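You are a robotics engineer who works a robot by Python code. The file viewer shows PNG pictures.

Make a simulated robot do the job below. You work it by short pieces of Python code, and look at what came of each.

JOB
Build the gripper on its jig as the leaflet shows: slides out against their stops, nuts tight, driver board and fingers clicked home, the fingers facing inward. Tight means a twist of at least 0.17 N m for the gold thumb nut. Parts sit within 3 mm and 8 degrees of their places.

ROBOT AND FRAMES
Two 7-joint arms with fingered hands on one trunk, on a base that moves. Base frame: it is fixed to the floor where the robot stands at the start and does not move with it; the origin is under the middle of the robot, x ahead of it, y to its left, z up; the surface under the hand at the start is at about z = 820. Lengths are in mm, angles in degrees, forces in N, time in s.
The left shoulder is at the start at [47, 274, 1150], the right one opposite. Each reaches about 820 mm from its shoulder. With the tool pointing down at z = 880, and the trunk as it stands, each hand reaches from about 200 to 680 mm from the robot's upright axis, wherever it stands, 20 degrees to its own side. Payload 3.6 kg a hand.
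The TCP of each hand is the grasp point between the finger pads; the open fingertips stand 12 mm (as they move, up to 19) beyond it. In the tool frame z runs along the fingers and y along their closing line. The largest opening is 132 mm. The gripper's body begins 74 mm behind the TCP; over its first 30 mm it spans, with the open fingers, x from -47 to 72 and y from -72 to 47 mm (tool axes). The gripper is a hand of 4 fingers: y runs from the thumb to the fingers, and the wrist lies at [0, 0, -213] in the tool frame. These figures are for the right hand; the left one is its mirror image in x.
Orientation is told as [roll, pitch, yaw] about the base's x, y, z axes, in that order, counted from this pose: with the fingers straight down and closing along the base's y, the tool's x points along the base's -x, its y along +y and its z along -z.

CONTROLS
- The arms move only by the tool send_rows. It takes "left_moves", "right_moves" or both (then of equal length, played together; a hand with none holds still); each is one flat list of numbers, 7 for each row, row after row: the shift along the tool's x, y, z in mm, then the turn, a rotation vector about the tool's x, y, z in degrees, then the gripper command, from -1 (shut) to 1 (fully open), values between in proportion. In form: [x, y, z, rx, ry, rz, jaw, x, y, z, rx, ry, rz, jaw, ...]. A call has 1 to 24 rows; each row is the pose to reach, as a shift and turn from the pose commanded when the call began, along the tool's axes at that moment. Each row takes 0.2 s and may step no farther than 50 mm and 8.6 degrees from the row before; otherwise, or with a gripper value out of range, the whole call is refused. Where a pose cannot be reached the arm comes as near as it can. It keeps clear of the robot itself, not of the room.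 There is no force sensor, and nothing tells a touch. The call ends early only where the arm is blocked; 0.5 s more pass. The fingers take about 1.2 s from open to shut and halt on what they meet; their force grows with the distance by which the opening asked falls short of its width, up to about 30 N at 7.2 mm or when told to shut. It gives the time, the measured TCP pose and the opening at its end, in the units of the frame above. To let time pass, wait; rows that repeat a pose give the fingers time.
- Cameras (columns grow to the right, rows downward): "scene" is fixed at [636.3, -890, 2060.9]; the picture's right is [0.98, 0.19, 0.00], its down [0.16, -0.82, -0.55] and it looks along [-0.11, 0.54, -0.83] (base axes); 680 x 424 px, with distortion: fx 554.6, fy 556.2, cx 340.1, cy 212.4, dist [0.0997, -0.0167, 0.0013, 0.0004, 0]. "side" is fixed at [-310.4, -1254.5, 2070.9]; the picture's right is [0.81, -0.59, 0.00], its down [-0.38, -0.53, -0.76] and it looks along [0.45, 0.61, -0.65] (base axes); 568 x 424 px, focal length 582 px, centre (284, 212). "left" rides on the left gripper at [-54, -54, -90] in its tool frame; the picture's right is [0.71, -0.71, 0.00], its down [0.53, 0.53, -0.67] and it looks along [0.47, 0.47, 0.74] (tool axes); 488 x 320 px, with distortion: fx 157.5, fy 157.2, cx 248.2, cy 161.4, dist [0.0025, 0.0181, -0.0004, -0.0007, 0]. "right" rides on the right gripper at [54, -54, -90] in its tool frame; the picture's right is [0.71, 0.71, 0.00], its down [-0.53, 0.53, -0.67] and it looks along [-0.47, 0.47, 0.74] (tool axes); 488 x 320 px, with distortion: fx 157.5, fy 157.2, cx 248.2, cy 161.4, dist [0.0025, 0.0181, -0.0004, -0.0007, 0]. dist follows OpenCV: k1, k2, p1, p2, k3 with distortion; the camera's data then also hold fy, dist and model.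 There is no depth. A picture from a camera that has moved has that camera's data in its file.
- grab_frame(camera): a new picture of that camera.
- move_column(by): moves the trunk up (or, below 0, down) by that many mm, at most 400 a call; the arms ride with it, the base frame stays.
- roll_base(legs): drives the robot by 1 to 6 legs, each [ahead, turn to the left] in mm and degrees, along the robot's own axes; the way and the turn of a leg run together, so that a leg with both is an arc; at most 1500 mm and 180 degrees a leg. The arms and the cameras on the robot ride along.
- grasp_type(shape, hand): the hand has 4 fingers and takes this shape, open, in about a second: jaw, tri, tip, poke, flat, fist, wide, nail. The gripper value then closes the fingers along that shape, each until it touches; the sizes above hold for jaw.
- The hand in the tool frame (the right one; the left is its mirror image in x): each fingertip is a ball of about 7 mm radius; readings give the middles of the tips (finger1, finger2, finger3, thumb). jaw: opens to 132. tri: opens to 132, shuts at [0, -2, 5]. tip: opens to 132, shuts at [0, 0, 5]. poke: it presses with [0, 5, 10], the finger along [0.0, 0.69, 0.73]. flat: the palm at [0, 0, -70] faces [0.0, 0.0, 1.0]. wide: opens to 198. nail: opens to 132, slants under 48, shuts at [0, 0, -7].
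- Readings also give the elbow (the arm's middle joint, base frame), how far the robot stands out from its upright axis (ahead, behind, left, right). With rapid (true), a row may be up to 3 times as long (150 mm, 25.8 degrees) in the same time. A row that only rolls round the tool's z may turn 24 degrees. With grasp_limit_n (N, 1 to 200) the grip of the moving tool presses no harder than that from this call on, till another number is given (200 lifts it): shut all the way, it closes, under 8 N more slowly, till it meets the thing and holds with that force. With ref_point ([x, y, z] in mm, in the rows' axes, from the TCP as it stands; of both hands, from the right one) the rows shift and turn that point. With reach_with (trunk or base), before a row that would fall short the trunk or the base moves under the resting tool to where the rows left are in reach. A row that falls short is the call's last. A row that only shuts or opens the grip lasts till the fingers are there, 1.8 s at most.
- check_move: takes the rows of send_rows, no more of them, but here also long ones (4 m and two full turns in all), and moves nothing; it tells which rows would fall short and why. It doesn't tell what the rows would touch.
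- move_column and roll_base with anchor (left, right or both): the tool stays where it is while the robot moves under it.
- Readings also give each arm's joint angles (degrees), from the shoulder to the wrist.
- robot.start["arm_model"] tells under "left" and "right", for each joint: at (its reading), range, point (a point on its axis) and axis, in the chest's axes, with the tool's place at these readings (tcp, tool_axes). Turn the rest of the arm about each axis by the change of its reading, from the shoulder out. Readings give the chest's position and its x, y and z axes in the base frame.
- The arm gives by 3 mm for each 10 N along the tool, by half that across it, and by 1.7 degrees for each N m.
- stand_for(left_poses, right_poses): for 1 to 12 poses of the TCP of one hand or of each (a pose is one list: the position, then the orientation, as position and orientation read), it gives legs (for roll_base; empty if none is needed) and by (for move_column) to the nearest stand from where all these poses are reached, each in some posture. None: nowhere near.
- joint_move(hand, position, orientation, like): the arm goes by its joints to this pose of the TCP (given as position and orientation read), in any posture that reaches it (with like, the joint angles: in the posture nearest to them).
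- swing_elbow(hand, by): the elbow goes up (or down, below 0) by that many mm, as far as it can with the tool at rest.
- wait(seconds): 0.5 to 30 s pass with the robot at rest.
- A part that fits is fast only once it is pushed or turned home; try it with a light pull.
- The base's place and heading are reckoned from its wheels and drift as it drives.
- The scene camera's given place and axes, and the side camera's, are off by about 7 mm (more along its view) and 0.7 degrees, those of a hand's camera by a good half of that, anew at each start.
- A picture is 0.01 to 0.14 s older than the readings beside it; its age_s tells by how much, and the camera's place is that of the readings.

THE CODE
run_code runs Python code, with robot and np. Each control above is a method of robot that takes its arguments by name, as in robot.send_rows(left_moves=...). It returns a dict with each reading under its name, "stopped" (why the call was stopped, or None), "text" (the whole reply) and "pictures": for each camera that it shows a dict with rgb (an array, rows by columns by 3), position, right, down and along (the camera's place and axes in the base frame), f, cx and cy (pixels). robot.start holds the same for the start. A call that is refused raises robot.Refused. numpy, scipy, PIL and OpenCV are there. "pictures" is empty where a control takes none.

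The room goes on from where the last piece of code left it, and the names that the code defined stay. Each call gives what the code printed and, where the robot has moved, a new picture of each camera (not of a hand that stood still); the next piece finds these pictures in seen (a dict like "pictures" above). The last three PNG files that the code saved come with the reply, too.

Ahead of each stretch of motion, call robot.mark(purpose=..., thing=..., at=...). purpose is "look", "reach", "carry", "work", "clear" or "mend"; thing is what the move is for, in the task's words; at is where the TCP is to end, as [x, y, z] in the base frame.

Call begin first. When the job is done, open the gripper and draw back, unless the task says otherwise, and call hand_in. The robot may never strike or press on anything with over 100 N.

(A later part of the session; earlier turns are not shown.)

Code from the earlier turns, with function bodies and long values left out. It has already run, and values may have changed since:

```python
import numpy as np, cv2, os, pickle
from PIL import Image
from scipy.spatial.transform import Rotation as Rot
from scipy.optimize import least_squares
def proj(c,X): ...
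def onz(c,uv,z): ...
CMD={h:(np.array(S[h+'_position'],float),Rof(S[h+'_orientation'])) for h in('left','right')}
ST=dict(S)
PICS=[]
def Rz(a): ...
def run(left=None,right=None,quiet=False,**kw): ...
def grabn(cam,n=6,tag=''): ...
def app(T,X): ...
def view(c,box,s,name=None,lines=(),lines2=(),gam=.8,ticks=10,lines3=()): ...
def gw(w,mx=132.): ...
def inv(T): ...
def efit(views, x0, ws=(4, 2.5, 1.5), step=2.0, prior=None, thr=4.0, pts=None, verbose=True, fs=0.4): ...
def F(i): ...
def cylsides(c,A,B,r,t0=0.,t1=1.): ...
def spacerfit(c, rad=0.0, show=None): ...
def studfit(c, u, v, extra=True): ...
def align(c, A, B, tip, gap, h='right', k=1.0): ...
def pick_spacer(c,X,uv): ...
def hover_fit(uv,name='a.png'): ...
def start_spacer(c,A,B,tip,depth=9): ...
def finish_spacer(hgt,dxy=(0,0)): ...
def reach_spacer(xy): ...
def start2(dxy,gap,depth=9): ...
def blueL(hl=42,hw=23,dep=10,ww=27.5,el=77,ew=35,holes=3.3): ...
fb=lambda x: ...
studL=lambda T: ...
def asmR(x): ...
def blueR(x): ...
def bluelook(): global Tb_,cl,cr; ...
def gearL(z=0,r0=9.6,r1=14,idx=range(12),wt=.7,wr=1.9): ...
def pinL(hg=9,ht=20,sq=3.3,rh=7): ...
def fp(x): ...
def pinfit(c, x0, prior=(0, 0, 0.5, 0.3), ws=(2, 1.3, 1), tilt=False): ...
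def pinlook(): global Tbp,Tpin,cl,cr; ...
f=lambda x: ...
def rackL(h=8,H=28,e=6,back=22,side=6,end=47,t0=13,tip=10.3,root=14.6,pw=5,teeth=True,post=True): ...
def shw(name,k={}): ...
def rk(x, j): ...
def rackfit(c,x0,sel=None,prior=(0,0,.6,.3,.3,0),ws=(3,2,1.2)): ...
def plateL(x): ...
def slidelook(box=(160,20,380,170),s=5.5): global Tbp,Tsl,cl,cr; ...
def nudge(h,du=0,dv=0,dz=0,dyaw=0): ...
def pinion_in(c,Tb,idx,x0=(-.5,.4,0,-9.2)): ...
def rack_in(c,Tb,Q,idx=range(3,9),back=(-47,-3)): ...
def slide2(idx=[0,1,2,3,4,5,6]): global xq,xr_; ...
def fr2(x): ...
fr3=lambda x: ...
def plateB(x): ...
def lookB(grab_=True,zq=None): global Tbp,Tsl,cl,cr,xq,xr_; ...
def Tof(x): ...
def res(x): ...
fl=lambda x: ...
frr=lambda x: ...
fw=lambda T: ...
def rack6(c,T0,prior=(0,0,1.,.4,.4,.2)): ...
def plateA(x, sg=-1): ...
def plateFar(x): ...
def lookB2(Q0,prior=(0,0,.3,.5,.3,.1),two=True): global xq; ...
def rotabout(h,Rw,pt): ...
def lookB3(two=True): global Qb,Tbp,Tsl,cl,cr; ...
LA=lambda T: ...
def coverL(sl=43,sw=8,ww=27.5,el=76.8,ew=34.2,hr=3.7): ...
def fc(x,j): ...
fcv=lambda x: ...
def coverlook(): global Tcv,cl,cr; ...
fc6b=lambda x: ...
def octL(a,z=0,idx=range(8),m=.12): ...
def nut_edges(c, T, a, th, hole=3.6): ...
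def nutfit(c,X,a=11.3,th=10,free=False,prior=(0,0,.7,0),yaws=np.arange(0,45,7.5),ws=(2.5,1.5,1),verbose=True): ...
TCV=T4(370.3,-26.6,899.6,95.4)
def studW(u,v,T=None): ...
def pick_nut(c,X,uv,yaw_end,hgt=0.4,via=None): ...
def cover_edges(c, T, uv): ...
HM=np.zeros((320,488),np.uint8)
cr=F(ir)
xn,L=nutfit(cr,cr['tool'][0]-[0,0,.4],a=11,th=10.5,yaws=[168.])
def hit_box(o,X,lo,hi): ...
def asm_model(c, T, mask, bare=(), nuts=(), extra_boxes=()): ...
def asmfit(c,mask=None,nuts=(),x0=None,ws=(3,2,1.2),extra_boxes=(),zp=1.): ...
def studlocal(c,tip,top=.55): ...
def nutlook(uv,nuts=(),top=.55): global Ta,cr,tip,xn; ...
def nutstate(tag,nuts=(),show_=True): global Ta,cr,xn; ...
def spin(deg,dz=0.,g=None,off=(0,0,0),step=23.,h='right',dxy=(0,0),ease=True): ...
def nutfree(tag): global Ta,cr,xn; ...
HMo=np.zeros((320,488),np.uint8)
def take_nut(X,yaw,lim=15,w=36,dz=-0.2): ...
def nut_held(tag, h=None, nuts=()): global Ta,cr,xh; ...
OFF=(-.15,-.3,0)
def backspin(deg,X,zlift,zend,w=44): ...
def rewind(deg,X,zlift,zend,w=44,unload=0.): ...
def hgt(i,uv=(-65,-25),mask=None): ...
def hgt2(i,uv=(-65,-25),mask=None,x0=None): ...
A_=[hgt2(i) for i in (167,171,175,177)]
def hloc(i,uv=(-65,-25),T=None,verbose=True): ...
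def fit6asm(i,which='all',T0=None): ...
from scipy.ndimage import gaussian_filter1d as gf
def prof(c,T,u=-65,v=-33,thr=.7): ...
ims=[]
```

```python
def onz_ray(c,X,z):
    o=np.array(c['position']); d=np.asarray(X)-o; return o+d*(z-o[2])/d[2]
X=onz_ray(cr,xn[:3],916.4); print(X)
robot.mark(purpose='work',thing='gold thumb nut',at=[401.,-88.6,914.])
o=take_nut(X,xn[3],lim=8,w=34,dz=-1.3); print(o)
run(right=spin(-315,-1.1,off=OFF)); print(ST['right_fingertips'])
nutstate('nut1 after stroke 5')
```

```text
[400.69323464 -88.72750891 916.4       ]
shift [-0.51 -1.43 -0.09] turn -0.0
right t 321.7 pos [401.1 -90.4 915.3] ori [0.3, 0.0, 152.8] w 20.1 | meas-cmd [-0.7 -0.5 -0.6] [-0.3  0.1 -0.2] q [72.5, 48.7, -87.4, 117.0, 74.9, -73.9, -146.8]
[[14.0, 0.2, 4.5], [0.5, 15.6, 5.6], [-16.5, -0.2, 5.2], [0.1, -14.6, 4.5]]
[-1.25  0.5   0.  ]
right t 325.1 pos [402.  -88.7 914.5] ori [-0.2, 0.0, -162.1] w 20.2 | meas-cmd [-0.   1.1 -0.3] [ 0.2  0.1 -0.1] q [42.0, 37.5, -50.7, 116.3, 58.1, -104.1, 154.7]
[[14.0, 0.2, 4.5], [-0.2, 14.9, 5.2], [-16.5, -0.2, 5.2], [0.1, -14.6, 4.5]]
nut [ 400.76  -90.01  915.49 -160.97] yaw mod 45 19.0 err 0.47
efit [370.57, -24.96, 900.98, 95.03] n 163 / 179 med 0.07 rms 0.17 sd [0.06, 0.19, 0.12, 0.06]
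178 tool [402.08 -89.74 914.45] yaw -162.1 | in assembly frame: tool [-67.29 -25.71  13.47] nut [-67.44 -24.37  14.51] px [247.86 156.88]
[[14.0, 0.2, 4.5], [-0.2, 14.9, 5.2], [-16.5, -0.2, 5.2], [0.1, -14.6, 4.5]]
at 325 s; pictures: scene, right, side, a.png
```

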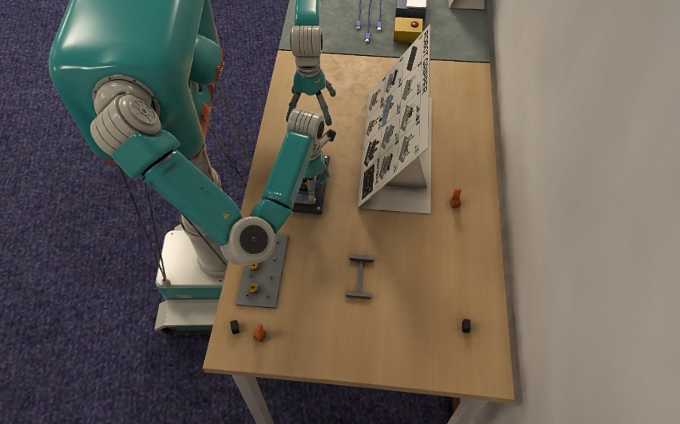

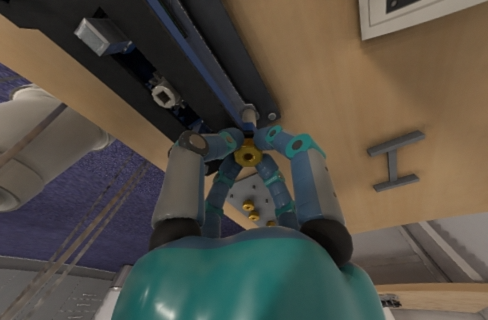

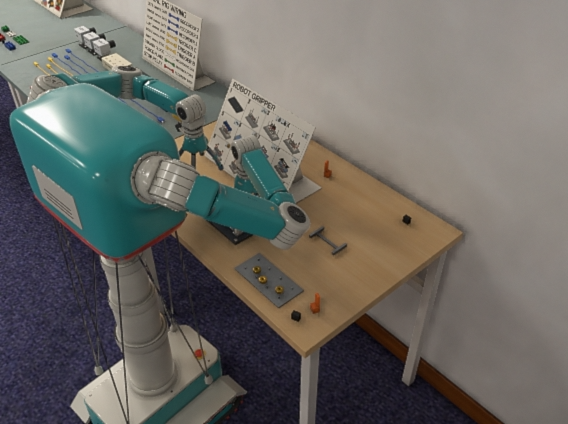

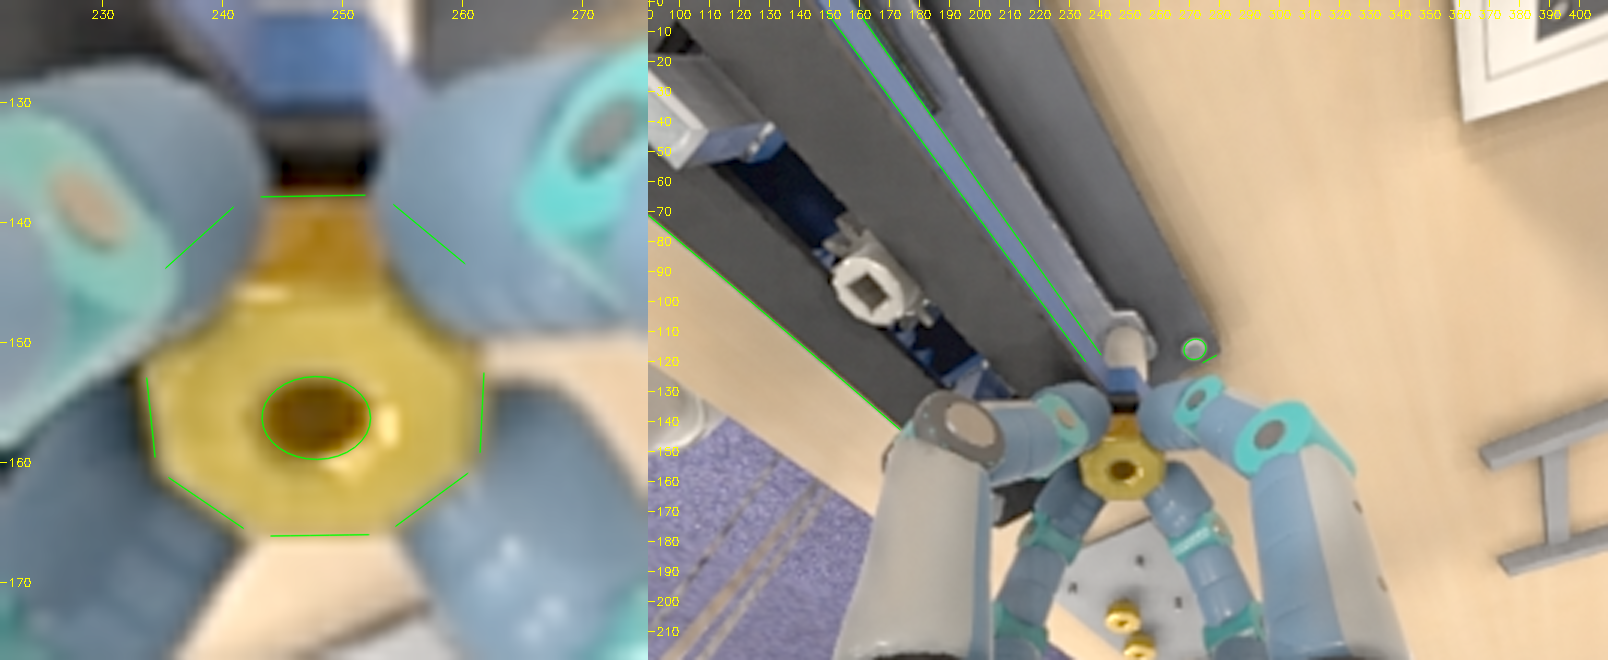

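```python
def colprof(i,x,y0=105,y1=172,hw=2.,thr=.5):
    c=PICS[i]; ys=np.arange(y0,y1,.1).astype(np.float32); pr=np.mean([cv2.remap(c['f32'],np.full((1,len(ys)),x+d,np.float32),ys[None],cv2.INTER_CUBIC)[0] for d in np.linspace(-hw,hw,5)],0)
    g=np.linalg.norm(gf(pr,3,axis=0,order=1),axis=1)
    return [(round(float(ys[k]),1),round(float(g[k]),1)) for k in range(1,len(g)-1) if g[k]>g[k-1] and g[k]>=g[k+1] and g[k]>thr]
ims=[]
for i,x in((170,248),(174,248.3),(176,248.4),(178,247.9)):
    print(i,colprof(i,x)); ims.append(view(F(i),(230,105,266,172),11,gam=.5))
Image.fromarray(np.hstack(ims)).save('a.png')
```

```text
170 [(105.4, 1.7), (109.2, 0.9), (120.4, 3.0), (127.9, 0.9), (129.3, 1.2), (129.8, 1.2), (132.6, 1.7), (138.3, 3.6), (140.0, 0.5), (140.7, 0.6), (143.2, 0.6), (145.3, 5.8), (146.6, 2.8), (147.7, 1.1), (153.8, 3.2), (159.9, 2.7), (166.5, 5.6), (167.8, 0.5)]
174 [(105.5, 1.2), (107.7, 1.9), (112.1, 0.7), (112.8, 0.7), (119.2, 0.7), (120.6, 4.9), (122.7, 0.5), (129.9, 1.6), (132.8, 1.2), (137.5, 3.6), (144.8, 1.4), (146.3, 2.1), (152.8, 3.9), (159.2, 3.7), (161.3, 0.9), (164.2, 0.7), (166.0, 3.8), (170.9, 0.6)]
176 [(105.4, 1.4), (108.7, 1.3), (112.1, 0.7), (121.5, 4.4), (130.2, 1.6), (133.5, 1.4), (137.9, 3.6), (139.8, 0.6), (145.3, 1.7), (147.5, 2.1), (153.1, 4.0), (159.4, 4.8), (161.3, 0.5), (165.2, 0.9), (166.5, 5.8), (167.8, 0.5), (170.8, 0.6)]
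178 [(105.5, 2.8), (108.6, 2.5), (112.1, 0.6), (112.9, 0.6), (120.2, 0.6), (121.9, 3.9), (123.7, 0.6), (129.8, 2.5), (131.6, 0.8), (133.7, 1.4), (137.8, 3.6), (139.7, 0.7), (145.1, 1.4), (147.4, 1.6), (151.3, 0.5), (153.0, 4.4), (159.4, 5.4), (160.7, 1.0), (161.7, 0.6), (163.4, 0.5), (166.5, 4.8)]
at 325 s; pictures: a.png
```

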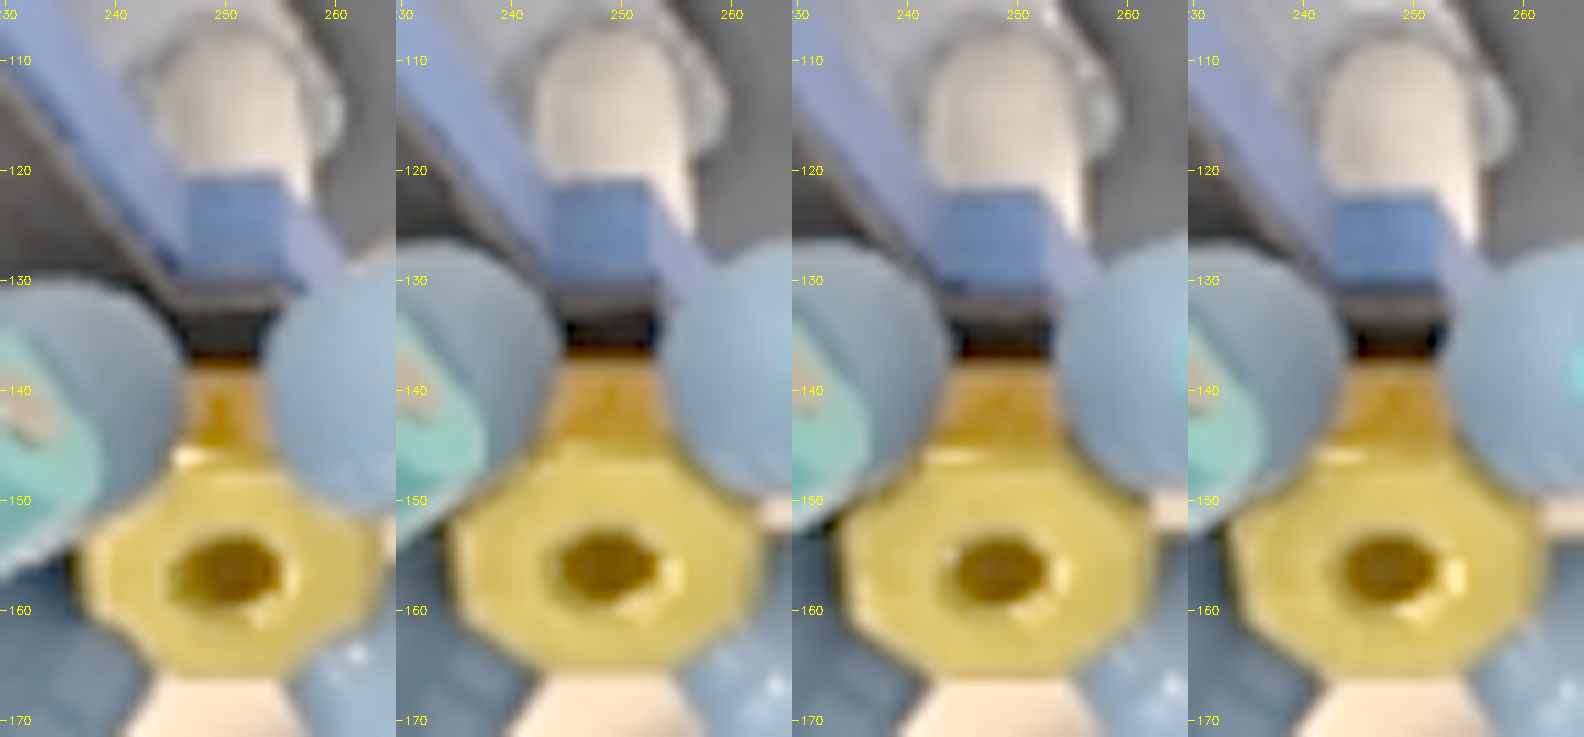

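```python
def yawof(R): return np.degrees(np.arctan2(-R[1,0],-R[0,0]))
def wind(C,z,deg=315,w=44,zl=924.5,wend=35):
    p,R=CMD['right']; rows=[(p,R,gw(w))]; a0=7.; a1=4.
    n=int(np.ceil((deg-a0-a1)/23.5)); 
    rows.append((np.array([p[0],p[1],zl]),Rz(a0)@R,gw(w)))
    for k in range(n):
        s=(k+1)/n; rows.append((np.array([p[0]+(C[0]-p[0])*s,p[1]+(C[1]-p[1])*s,zl]),Rz(a0+(deg-a0-a1)*s)@R,gw(w)))
    rows.append((np.array([C[0],C[1],z+1]),Rz(deg)@R,gw(w-4))); rows.append((np.array([C[0],C[1],z]),Rz(deg)@R,gw(wend)))
    run(right=rows)
def stroke(deg=315,dz=-.8,lim=8):
    p,R=CMD['right']; run(right=[(p,R,-1),(p,R,-1)],grasp_limit_n=lim); t0=np.array(ST['right_fingertips']); print(t0.tolist())
    run(right=spin(-deg,dz,off=OFF)); t1=np.array(ST['right_fingertips']); print(t1.tolist(),'change',np.abs(t1-t0).max().round(1))
def held(tag):
    global cr,xn
    cr=grabn('right',8,tag); ir=len(PICS)-1; cr=F(ir); yaw=yawof(cr['tool'][1])
    xn,L=nutfit(cr,cr['tool'][0]+[0,0,1.5],a=11,th=10.5,yaws=yaw+np.array([0,11,22,34]),verbose=False); q=proj(cr,[xn[:3]])[0]
    print(ir,'tool',cr['tool'][0].round(2),'yaw',round(yaw,1),'nut',xn[:3].round(2),'nut yaw - hand',round((xn[3]-yaw+22.5)%45-22.5,1),'px',q.round(2)); print(colprof(ir,q[0],thr=1.))
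    a=view(cr,(222,105,276,172),10,lines=L,gam=.5); b=view(cr,(222,105,276,172),10,gam=.5)
    Image.fromarray(np.hstack([a,b])).save('a.png')
robot.mark(purpose='work',thing='gold thumb nut',at=[401.3,-89.,914.])
wind((401.3,-89.),915.3); stroke(); held('nut1 stroke 6')
```

```text
right t 329.8 pos [401.4 -89.9 915.3] ori [0.2, 0.0, 152.8] w 35.0 | meas-cmd [ 0.1 -0.9  0. ] [-0.2  0.1 -0.2] q [71.4, 48.8, -86.1, 117.1, 74.4, -74.9, -147.2]
right t 331.1 pos [402.  -89.2 914.5] ori [0.2, 0.0, 152.8] w 17.7 | meas-cmd [ 0.7 -0.2 -0.8] [-0.2  0.1 -0.2] q [71.3, 48.7, -86.2, 117.0, 74.3, -74.8, -147.1]
[[15.4, -0.4, 5.2], [0.2, 15.6, 5.2], [-15.9, 0.3, 4.9], [0.3, -14.8, 5.2]]
right t 334.6 pos [402.8 -89.  914.7] ori [-0.2, 0.0, -162.0] w 16.7 | meas-cmd [ 1.3 -0.1  0.2] [0.2 0.1 0. ] q [42.7, 37.8, -51.5, 116.4, 58.8, -103.6, 155.3]
[[12.3, 0.2, 4.5], [-0.3, 14.2, 3.8], [-12.5, 0.3, 3.4], [0.1, -12.1, 3.7]] change 3.4
179 tool [402.07 -89.46 913.75] yaw -162.0 nut [401.94 -90.86 913.04] nut yaw - hand -6.4 px [249.82 155.92]
[(105.7, 1.4), (107.8, 1.5), (120.6, 5.6), (128.6, 2.3), (132.1, 1.4), (137.0, 3.7), (144.2, 1.4), (146.3, 1.2), (152.2, 4.1), (158.4, 4.4), (165.5, 4.9)]
at 335 s; pictures: scene, right, side, a.png
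```

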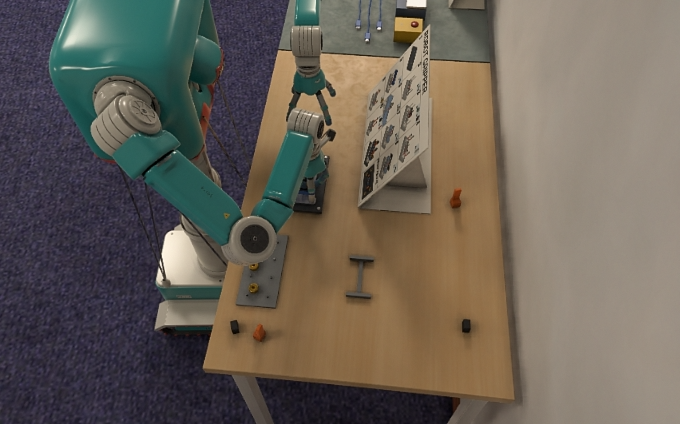

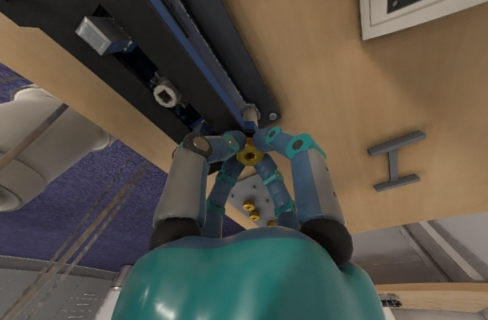

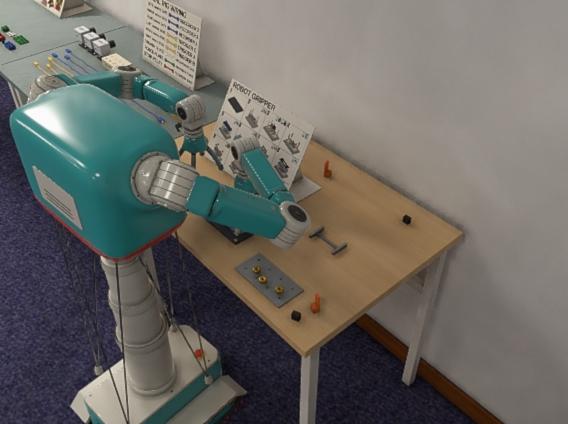

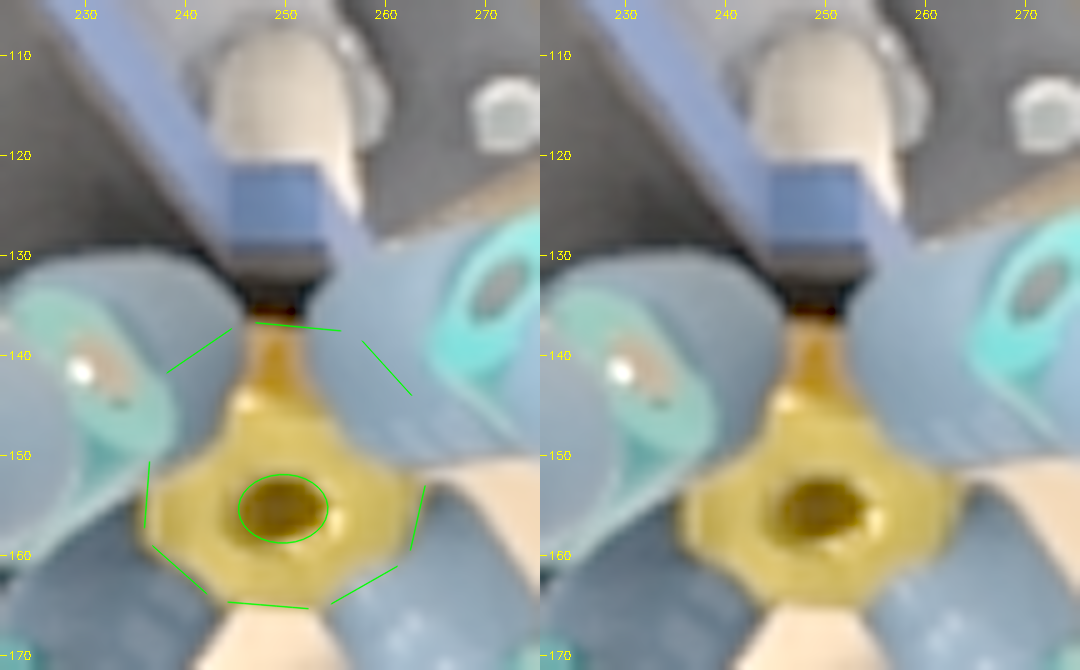

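```python
p,R=CMD['right']; run(right=[(p,R,gw(44))]); print(ST['right_fingertips']); held('nut1 opened after 6')
```

```text
right t 336.0 pos [402.6 -89.2 914.7] ori [-0.1, 0.0, -161.9] w 43.2 | meas-cmd [ 1.1 -0.3  0.2] [0.1 0.  0.1] q [42.7, 37.8, -51.5, 116.5, 58.8, -103.7, 155.2]
[[29.0, 0.3, 4.0], [0.0, 28.4, 5.3], [-29.1, 0.2, 5.1], [0.5, -28.3, 4.6]]
180 tool [401.89 -89.69 913.74] yaw -161.9 nut [402.35 -89.64 914.81] nut yaw - hand -6.3 px [249.69 155.87]
[(105.4, 1.1), (107.7, 1.7), (120.5, 4.9), (128.5, 2.5), (131.8, 1.3), (136.6, 5.1), (143.5, 2.1), (151.8, 4.6), (158.3, 6.0), (159.7, 1.2), (165.3, 3.6)]
at 336 s; pictures: scene, right, side, a.png
```

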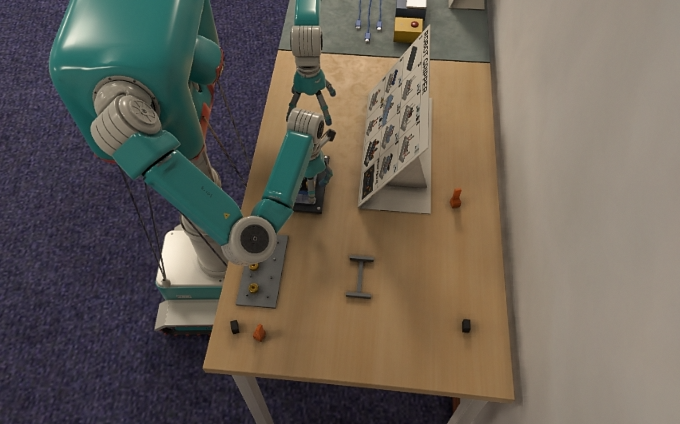

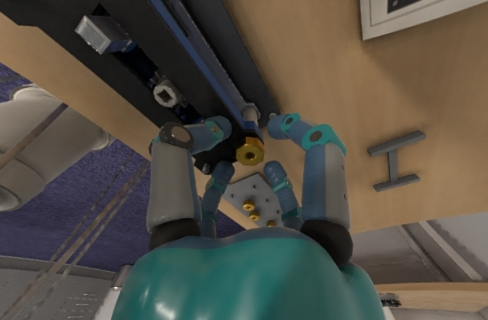

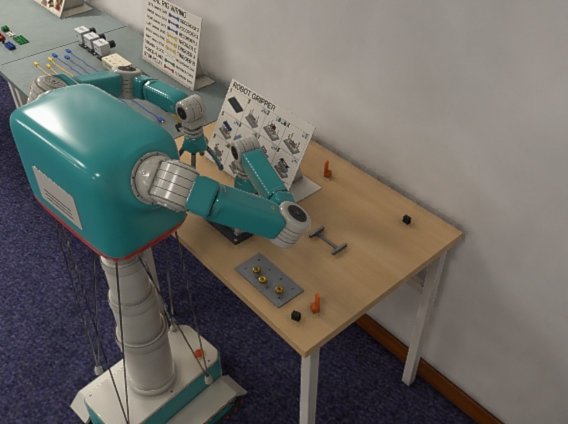

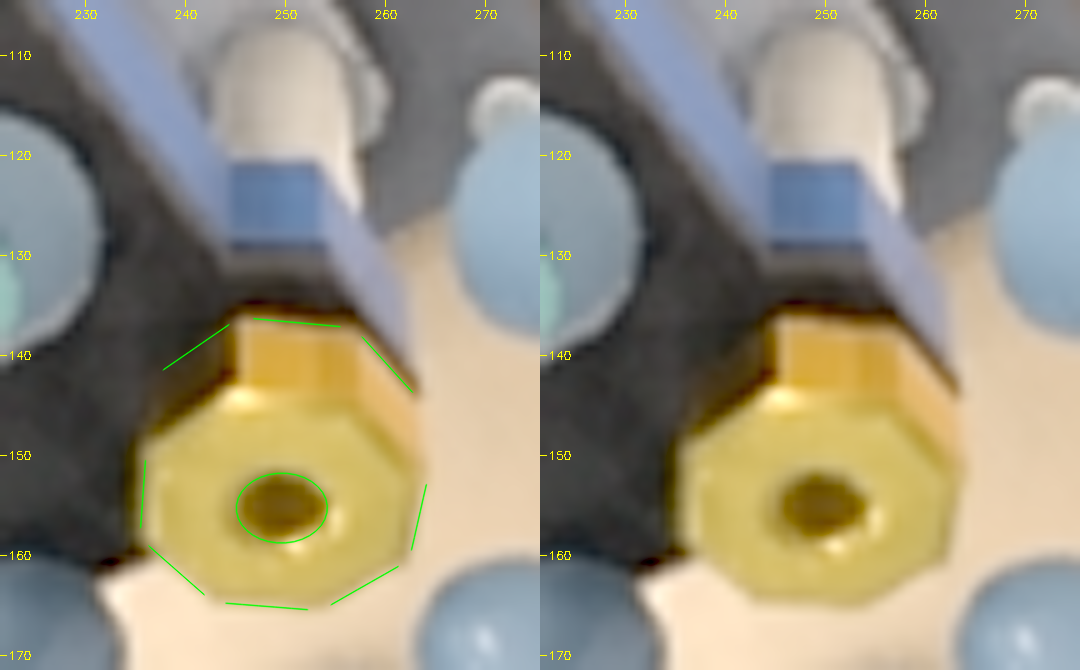

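```python
p,R=CMD['right']; pc=np.array([401.6,-88.9,913.9])
rows=[(p,R,gw(34))]+[(p+(pc-p)*s,Rz(38.7*s)@R,gw(34)) for s in (.2,.7,1.)]
rows=rows[1:]; rows[0]=(p,Rz(5)@R,gw(35))
run(right=rows); p,R=CMD['right']
run(right=[(p,R,-1),(p,R,-1)],grasp_limit_n=25); print(ST['right_fingertips']); held('nut1 firm grip'); i0=len(PICS)-1
run(right=spin(-20,0,off=OFF,step=7)); print(ST['right_fingertips']); held('nut1 twisted 20')
```

```text
right t 337.1 pos [402.7 -88.9 914.5] ori [-0.1, 0.0, -123.2] w 33.3 | meas-cmd [1.1 0.  0.6] [0.1 0.1 0.1] q [47.9, 41.2, -57.8, 116.6, 62.8, -98.2, 119.7]
right t 338.6 pos [402.3 -89.  912.9] ori [-0.1, -0.2, -123.4] w 18.1 | meas-cmd [ 0.7 -0.1 -1. ] [-0.1  0.2 -0.1] q [47.8, 41.2, -57.8, 116.5, 62.7, -98.1, 119.9]
[[14.7, 0.7, 4.9], [0.3, 14.6, 4.9], [-15.2, -0.1, 3.7], [-0.3, -14.4, 3.6]]
181 tool [402.17 -89.7  912.73] yaw -123.4 nut [402.34 -90.71 914.57] nut yaw - hand -1.5 px [249.13 157.72]
[(145.4, 6.0), (146.8, 1.5), (153.8, 3.7), (160.1, 3.3), (167.0, 3.7)]
right t 339.6 pos [399.5 -88.7 912. ] ori [-0.1, -0.1, -143.1] w 18.1 | meas-cmd [-2.1  0.3 -1.9] [0.  0.1 0.2] q [45.1, 39.5, -54.7, 116.5, 60.7, -100.9, 138.2]
[[11.2, -0.4, 2.2], [0.4, 11.9, 3.4], [-11.5, -0.2, 3.0], [-0.6, -11.1, 2.9]]
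182 tool [399.7  -88.96 912.84] yaw -143.1 nut [399.37 -90.45 914.21] nut yaw - hand 0.5 px [249.04 157.82]
[(105.8, 1.5), (108.8, 1.4), (121.7, 2.8), (129.7, 1.4), (138.4, 1.9), (145.5, 3.4), (154.0, 2.4), (160.3, 4.9), (161.8, 2.5), (167.4, 6.1)]
at 340 s; pictures: scene, right, side, a.png
```

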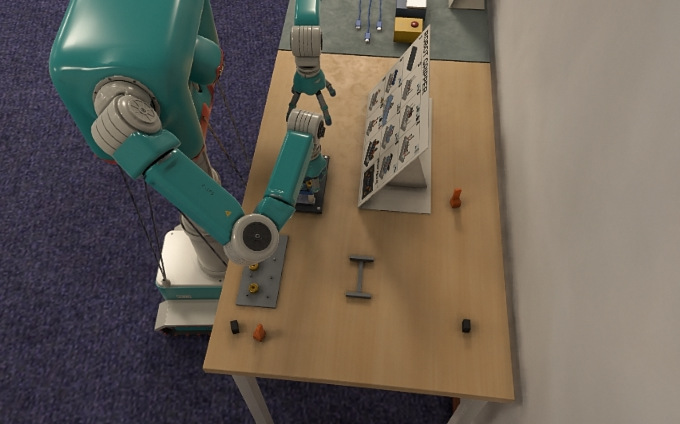

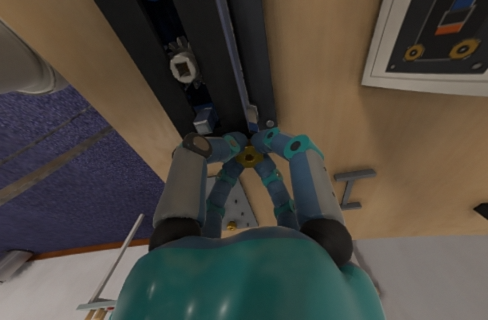

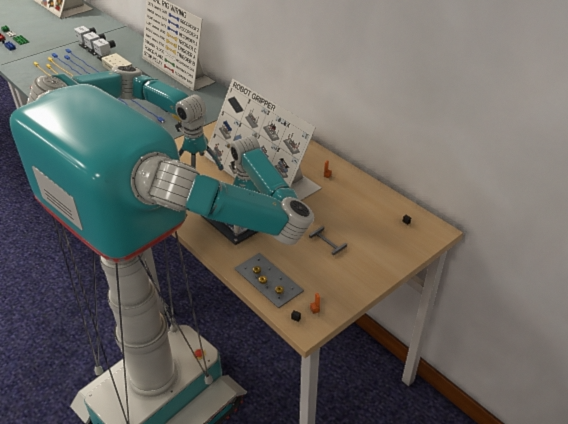

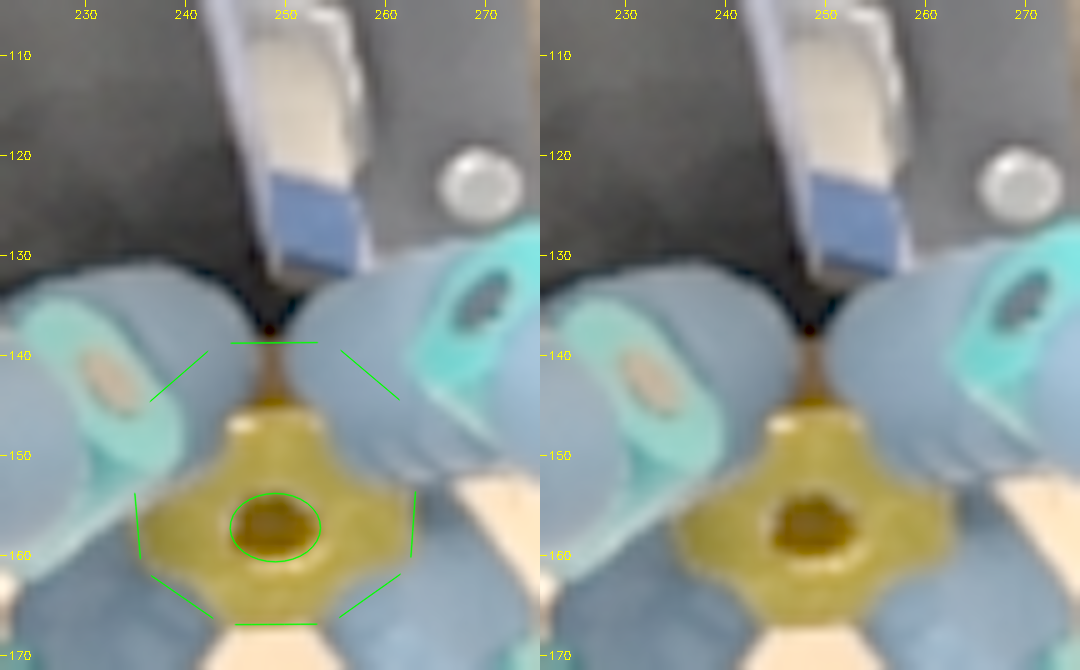

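```python
run(right=spin(-20,0,off=OFF,step=7,dxy=(.6,0))); print(ST['right_fingertips']); held('nut1 twisted 40')
def ang(i):
    c=F(i); return yawof(c['tool'][1]),yawof(c['cmd'][1])
for i in range(176,len(PICS)): print(i,np.round(ang(i),2))
```

```text
right t 340.5 pos [401.5 -89.8 914. ] ori [-0.1, -0.1, -162.9] w 18.1 | meas-cmd [-0.6 -0.7  0.1] [0.1 0.1 0.4] q [42.5, 37.6, -51.2, 116.3, 58.6, -103.9, 156.1]
[[11.2, -0.4, 2.2], [0.3, 11.3, 3.0], [-11.5, -0.2, 3.0], [-0.6, -11.1, 2.9]]
183 tool [401.15 -89.68 913.69] yaw -163.0 nut [401.37 -88.48 917.67] nut yaw - hand 5.2 px [248.71 157.39]
[(105.8, 3.2), (108.6, 2.3), (121.6, 4.3), (130.3, 2.0), (133.5, 1.8), (137.7, 2.3), (145.0, 2.6), (147.4, 1.8), (153.7, 4.3), (159.7, 3.1), (167.3, 4.2)]
176 [-162.35 -162.04]
177 [152.96 152.96]
178 [-162.09 -162.04]
179 [-162.02 -162.04]
180 [-161.93 -162.04]
181 [-123.44 -123.34]
182 [-143.12 -143.34]
183 [-163.   -163.34]
at 340 s; pictures: scene, right, side, a.png
```

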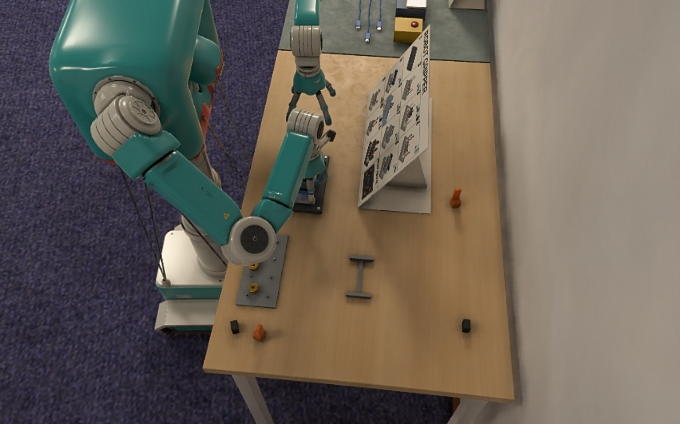

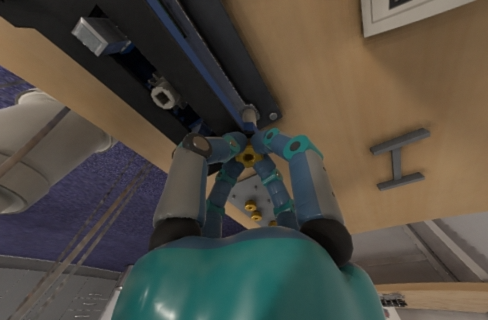

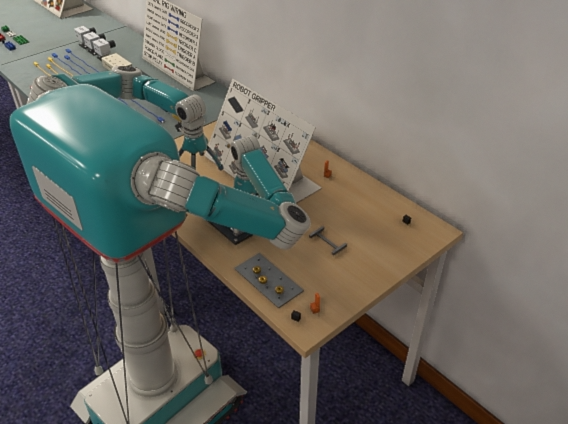

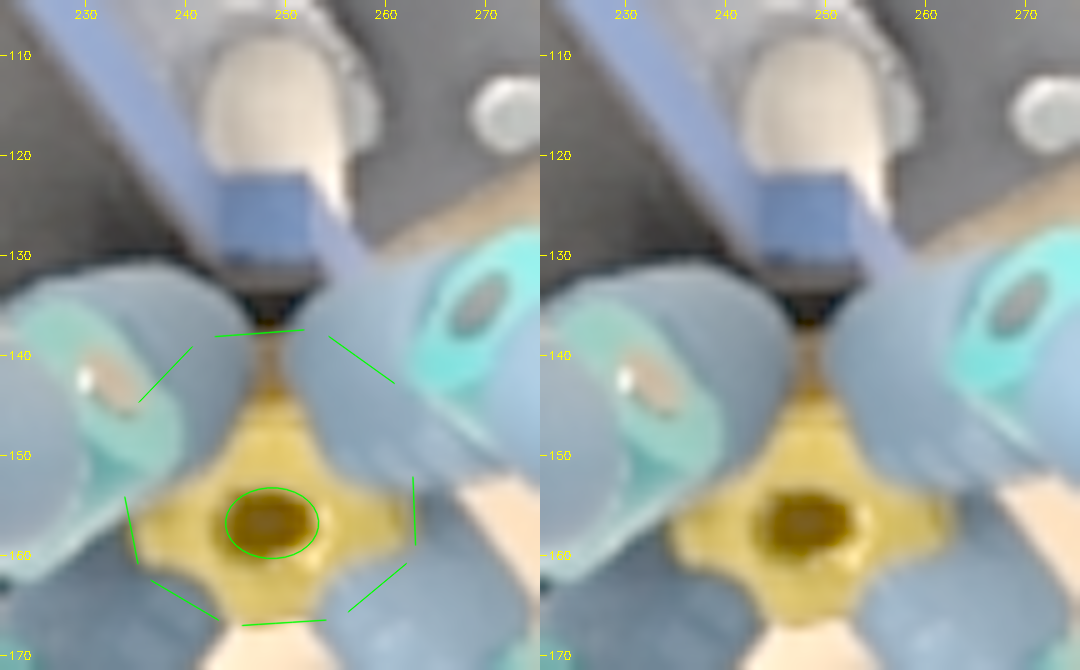

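```python
def relrot(i,j,mask=None,show_=False):
    # rotation and shift of the camera between two pictures of nearly the same pose, from the still background
    a,b=F(i),F(j); g=lambda c:cv2.GaussianBlur(np.log(cv2.cvtColor(c.get('f32',c['rgb'].astype(np.float32)),cv2.COLOR_RGB2GRAY)+8),(0,0),.7)
    def u8(c):
        x=g(c); x=x-cv2.GaussianBlur(x,(0,0),8); return np.clip(128+x*160,0,255).astype(np.uint8)
    A,B=u8(a),u8(b); m=cv2.dilate((HMo.astype(bool)|HM.astype(bool)).astype(np.uint8),np.ones((17,17),np.uint8))==0
    m[135:175,228:270]=False
    p=cv2.goodFeaturesToTrack(A,400,.02,6,mask=m.astype(np.uint8),blockSize=5); q,st,er=cv2.calcOpticalFlowPyrLK(A,B,p,None,winSize=(13,13),maxLevel=1,criteria=(3,50,.002))
    p=p[st[:,0]==1,0]; q=q[st[:,0]==1,0]
    P=np.array([onz(a,pp,821.) for pp in p]); o=np.array(a['position']); d=P-o; r=np.linalg.norm(d,axis=1)
    ontab=(P[:,0]>255)&(P[:,0]<900)&(P[:,1]>-560)&(P[:,1]<400)&(d[:,2]<0)
    tl=app(inv(TCV),P); bad=(np.abs(tl[:,0])<190)&(np.abs(tl[:,1])<110)&ontab
    dirs=d/r[:,None]; 
    keep=~bad
    P=np.where(ontab[:,None],P,o+dirs*1500.)[keep]; q=q[keep]
    tp=a['tool'][0]
    def res(x):
        Rr=Rot.from_rotvec(x[:3],degrees=True).as_matrix(); return np.r_[(proj(a,tp+(P-tp-x[3:6])@Rr)-q).ravel(),x[3:]*.05]
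    s=least_squares(res,np.zeros(6),loss='cauchy',f_scale=.15); e=np.abs(s.fun[:-3])
    print(i,j,'n',len(P),'rot',s.x[:3].round(3),'shift',s.x[3:].round(2),'med',np.median(e).round(3),'| cmd diff',round(yawof(b['cmd'][1])-yawof(a['cmd'][1]),2)); return s.x
for a,b in((176,178),(178,179),(179,180),(180,183),(178,183)): relrot(a,b)
```

```text
176 178 n 60 rot [0.261 0.135 0.463] shift [-0.46 -1.8  -0.57] med 0.184 | cmd diff -0.0
178 179 n 47 rot [-0.063  0.057 -0.131] shift [-0.53  0.81  0.  ] med 0.143 | cmd diff 0.0
179 180 n 58 rot [-0.053 -0.011  0.096] shift [-0.19 -0.17  0.02] med 0.076 | cmd diff 0.0
180 183 n 55 rot [-0.049 -0.014 -0.99 ] shift [-0.33 -0.06 -1.48] med 0.269 | cmd diff -1.3
178 183 n 46 rot [-0.277  0.077 -1.064] shift [-0.58  0.62 -2.08] med 0.198 | cmd diff -1.3
at 340 s; pictures: none, as the robot has not moved
```

```python
run(right=spin(-10,0,off=OFF,step=5)); print(ST['right_fingertips']); held('nut1 twisted 50'); ia=len(PICS)-1; imA=view(cr,(222,122,276,172),10,gam=.5)
p,R=CMD['right']; run(right=[(p,R,gw(44))]); print(ST['right_fingertips']); held('nut1 released'); ib=len(PICS)-1
relrot(ia,ib); print(ang(ia),ang(ib),'nut yaw',xn[3]%45)
Image.fromarray(np.hstack([imA,view(cr,(222,122,276,172),10,gam=.5)])).save('b.png')
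```

```text
right t 341.4 pos [401.5 -90.1 914.1] ori [0.3, 0.2, -172.9] w 18.1 | meas-cmd [-0.6 -1.   0.2] [-0.3 -0.2  0.4] q [41.6, 36.8, -50.4, 116.4, 57.3, -105.0, 165.5]
[[11.2, -0.4, 2.2], [-0.2, 11.7, 2.5], [-11.5, -0.2, 3.0], [0.0, -12.0, 2.7]]
184 tool [400.39 -89.8  913.39] yaw -172.9 nut [400.52 -89.96 915.25] nut yaw - hand -2.2 px [249.46 156.81]
[(105.6, 1.5), (108.8, 1.9), (121.5, 3.3), (130.1, 2.1), (130.9, 2.1), (131.9, 1.6), (137.3, 2.9), (145.0, 1.5), (147.1, 5.3), (148.8, 1.0), (153.4, 6.4), (159.6, 3.4), (161.4, 2.8), (163.2, 1.1), (165.3, 1.3), (167.3, 4.4)]
right t 342.9 pos [402.2 -89.7 913. ] ori [0.1, 0.1, -173.2] w 44.1 | meas-cmd [ 0.1 -0.6 -0.9] [-0.1 -0.1  0.1] q [41.5, 36.9, -50.2, 116.4, 57.4, -105.0, 165.7]
[[28.0, 0.1, 5.1], [-0.3, 27.5, 5.0], [-27.5, -0.5, 4.7], [0.4, -29.0, 4.9]]
185 tool [401.96 -89.96 913.26] yaw -173.3 nut [400.87 -89.62 915.02] nut yaw - hand 14.9 px [247.84 157.07]
[(105.7, 3.1), (108.7, 1.4), (121.2, 3.1), (129.8, 2.1), (132.8, 1.6), (137.4, 4.3), (144.5, 3.9), (146.9, 3.9), (152.9, 7.8), (159.8, 3.6), (161.2, 3.8), (163.3, 1.2), (165.3, 2.1), (166.8, 3.9)]
184 185 n 81 rot [ 0.065  0.052 -0.445] shift [ 0.77 -0.63  0.33] med 0.171 | cmd diff 0.0
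(np.float64(-172.92372421825138), np.float64(-173.34222559929964)) (np.float64(-173.27951213622953), np.float64(-173.34222559929964)) nut yaw 21.643213437532125
at 343 s; pictures: scene, right, side, a.png, b.png
```

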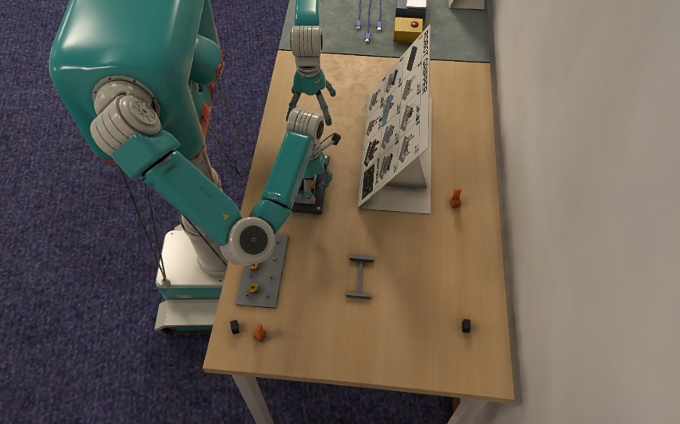

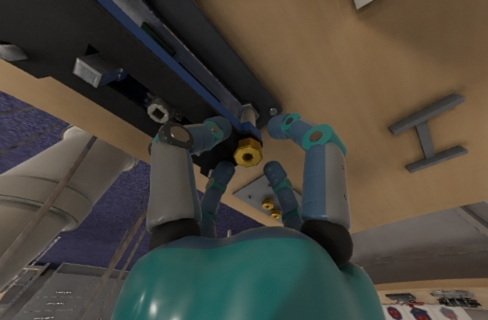

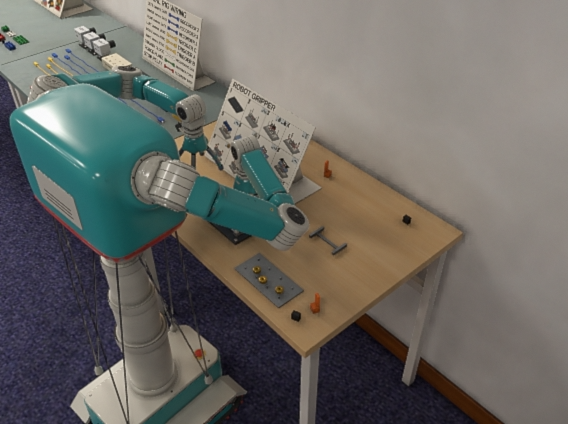

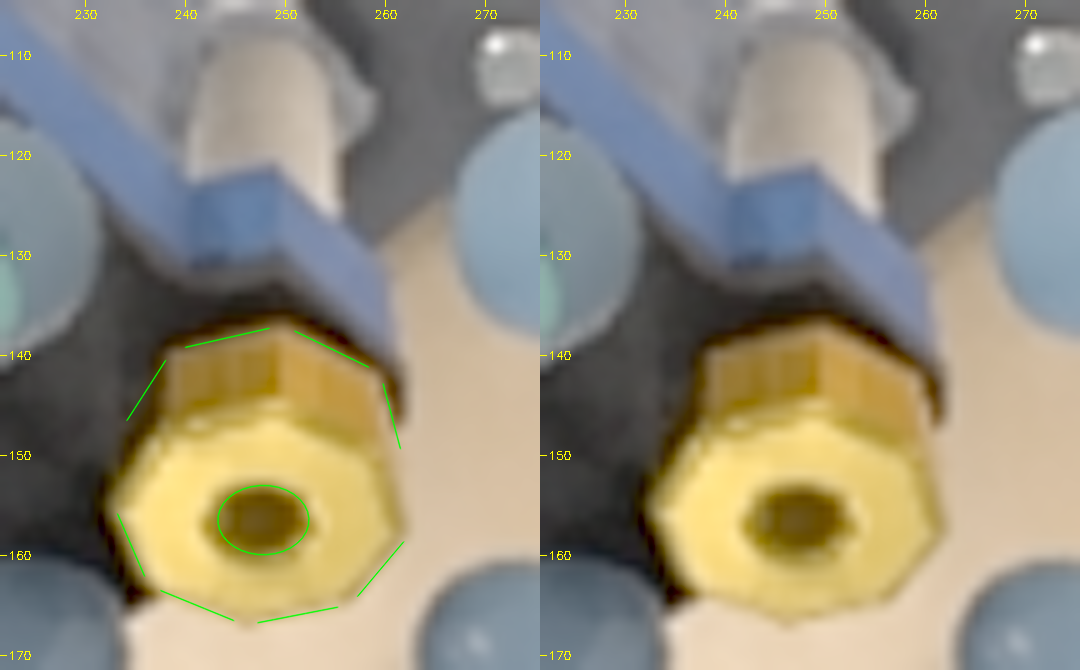

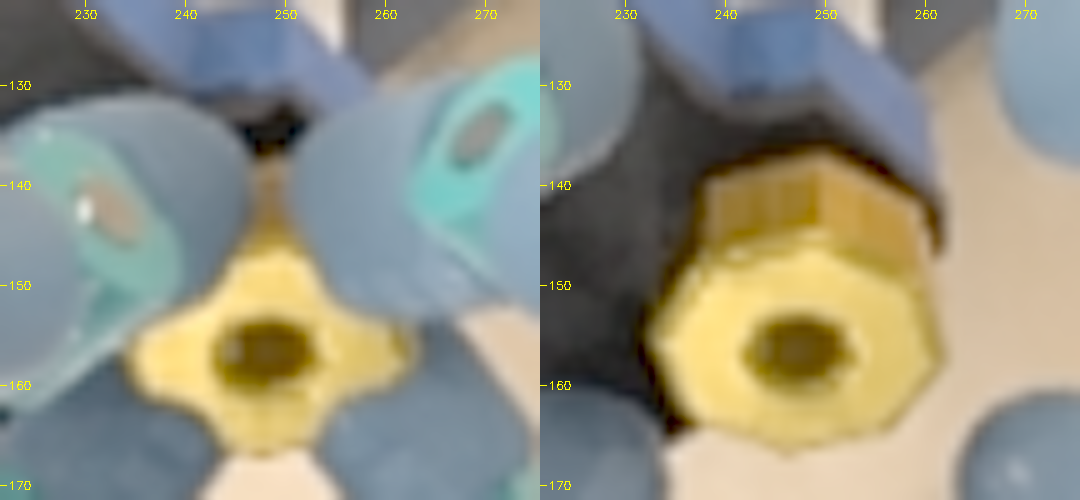

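```python
p,R=CMD['right']; pc=np.array([401.4,-89.2,913.9])
rows=[(p,Rz(5)@R,gw(35))]+[(p+(pc-p)*s,Rz(5+55*s)@R,gw(34)) for s in (.4,.8,1.)]
run(right=rows); p,R=CMD['right']
run(right=[(p,R,-1),(p,R,-1)],grasp_limit_n=30); print(ST['right_fingertips'])
run(right=spin(-30,0,off=OFF,step=8)); print(ST['right_fingertips']); held('nut1 twisted again'); ia=len(PICS)-1; print(ang(ia))
```

```text
right t 344.2 pos [401.  -89.3 912.5] ori [0.2, 0.0, -113.3] w 33.6 | meas-cmd [-0.4 -0.1 -1.4] [-0.1 -0.2  0. ] q [49.1, 42.0, -59.5, 116.8, 63.2, -96.8, 110.9]
right t 345.5 pos [400.9 -89.3 912.1] ori [0.2, -0.1, -113.7] w 16.1 | meas-cmd [-0.5 -0.1 -1.8] [-0.2 -0.1 -0.4] q [49.1, 41.9, -59.5, 116.8, 63.2, -96.9, 111.1]
[[13.6, -0.1, 5.4], [0.1, 14.0, 5.6], [-14.9, 0.2, 5.9], [0.4, -15.2, 4.7]]
right t 346.7 pos [399.8 -90.2 911.8] ori [0.2, -0.1, -142.7] w 16.1 | meas-cmd [-1.6 -0.8 -2.1] [-0.2 -0.   0.6] q [45.2, 39.6, -54.9, 116.8, 60.5, -101.0, 138.1]
[[11.9, -0.5, 3.8], [-0.1, 11.1, 4.2], [-11.2, 0.1, 3.8], [0.7, -12.0, 3.5]]
186 tool [400.07 -90.29 912.19] yaw -142.7 nut [399.5  -90.83 913.76] nut yaw - hand 17.0 px [248.57 157.1 ]
[(109.4, 1.1), (120.6, 2.9), (129.9, 1.1), (137.3, 1.2), (144.5, 4.7), (146.6, 1.9), (153.4, 2.5), (159.5, 3.2), (166.8, 5.3)]
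(np.float64(-142.73094425904233), np.float64(-143.34222559929967))
at 347 s; pictures: scene, right, side, a.png
```

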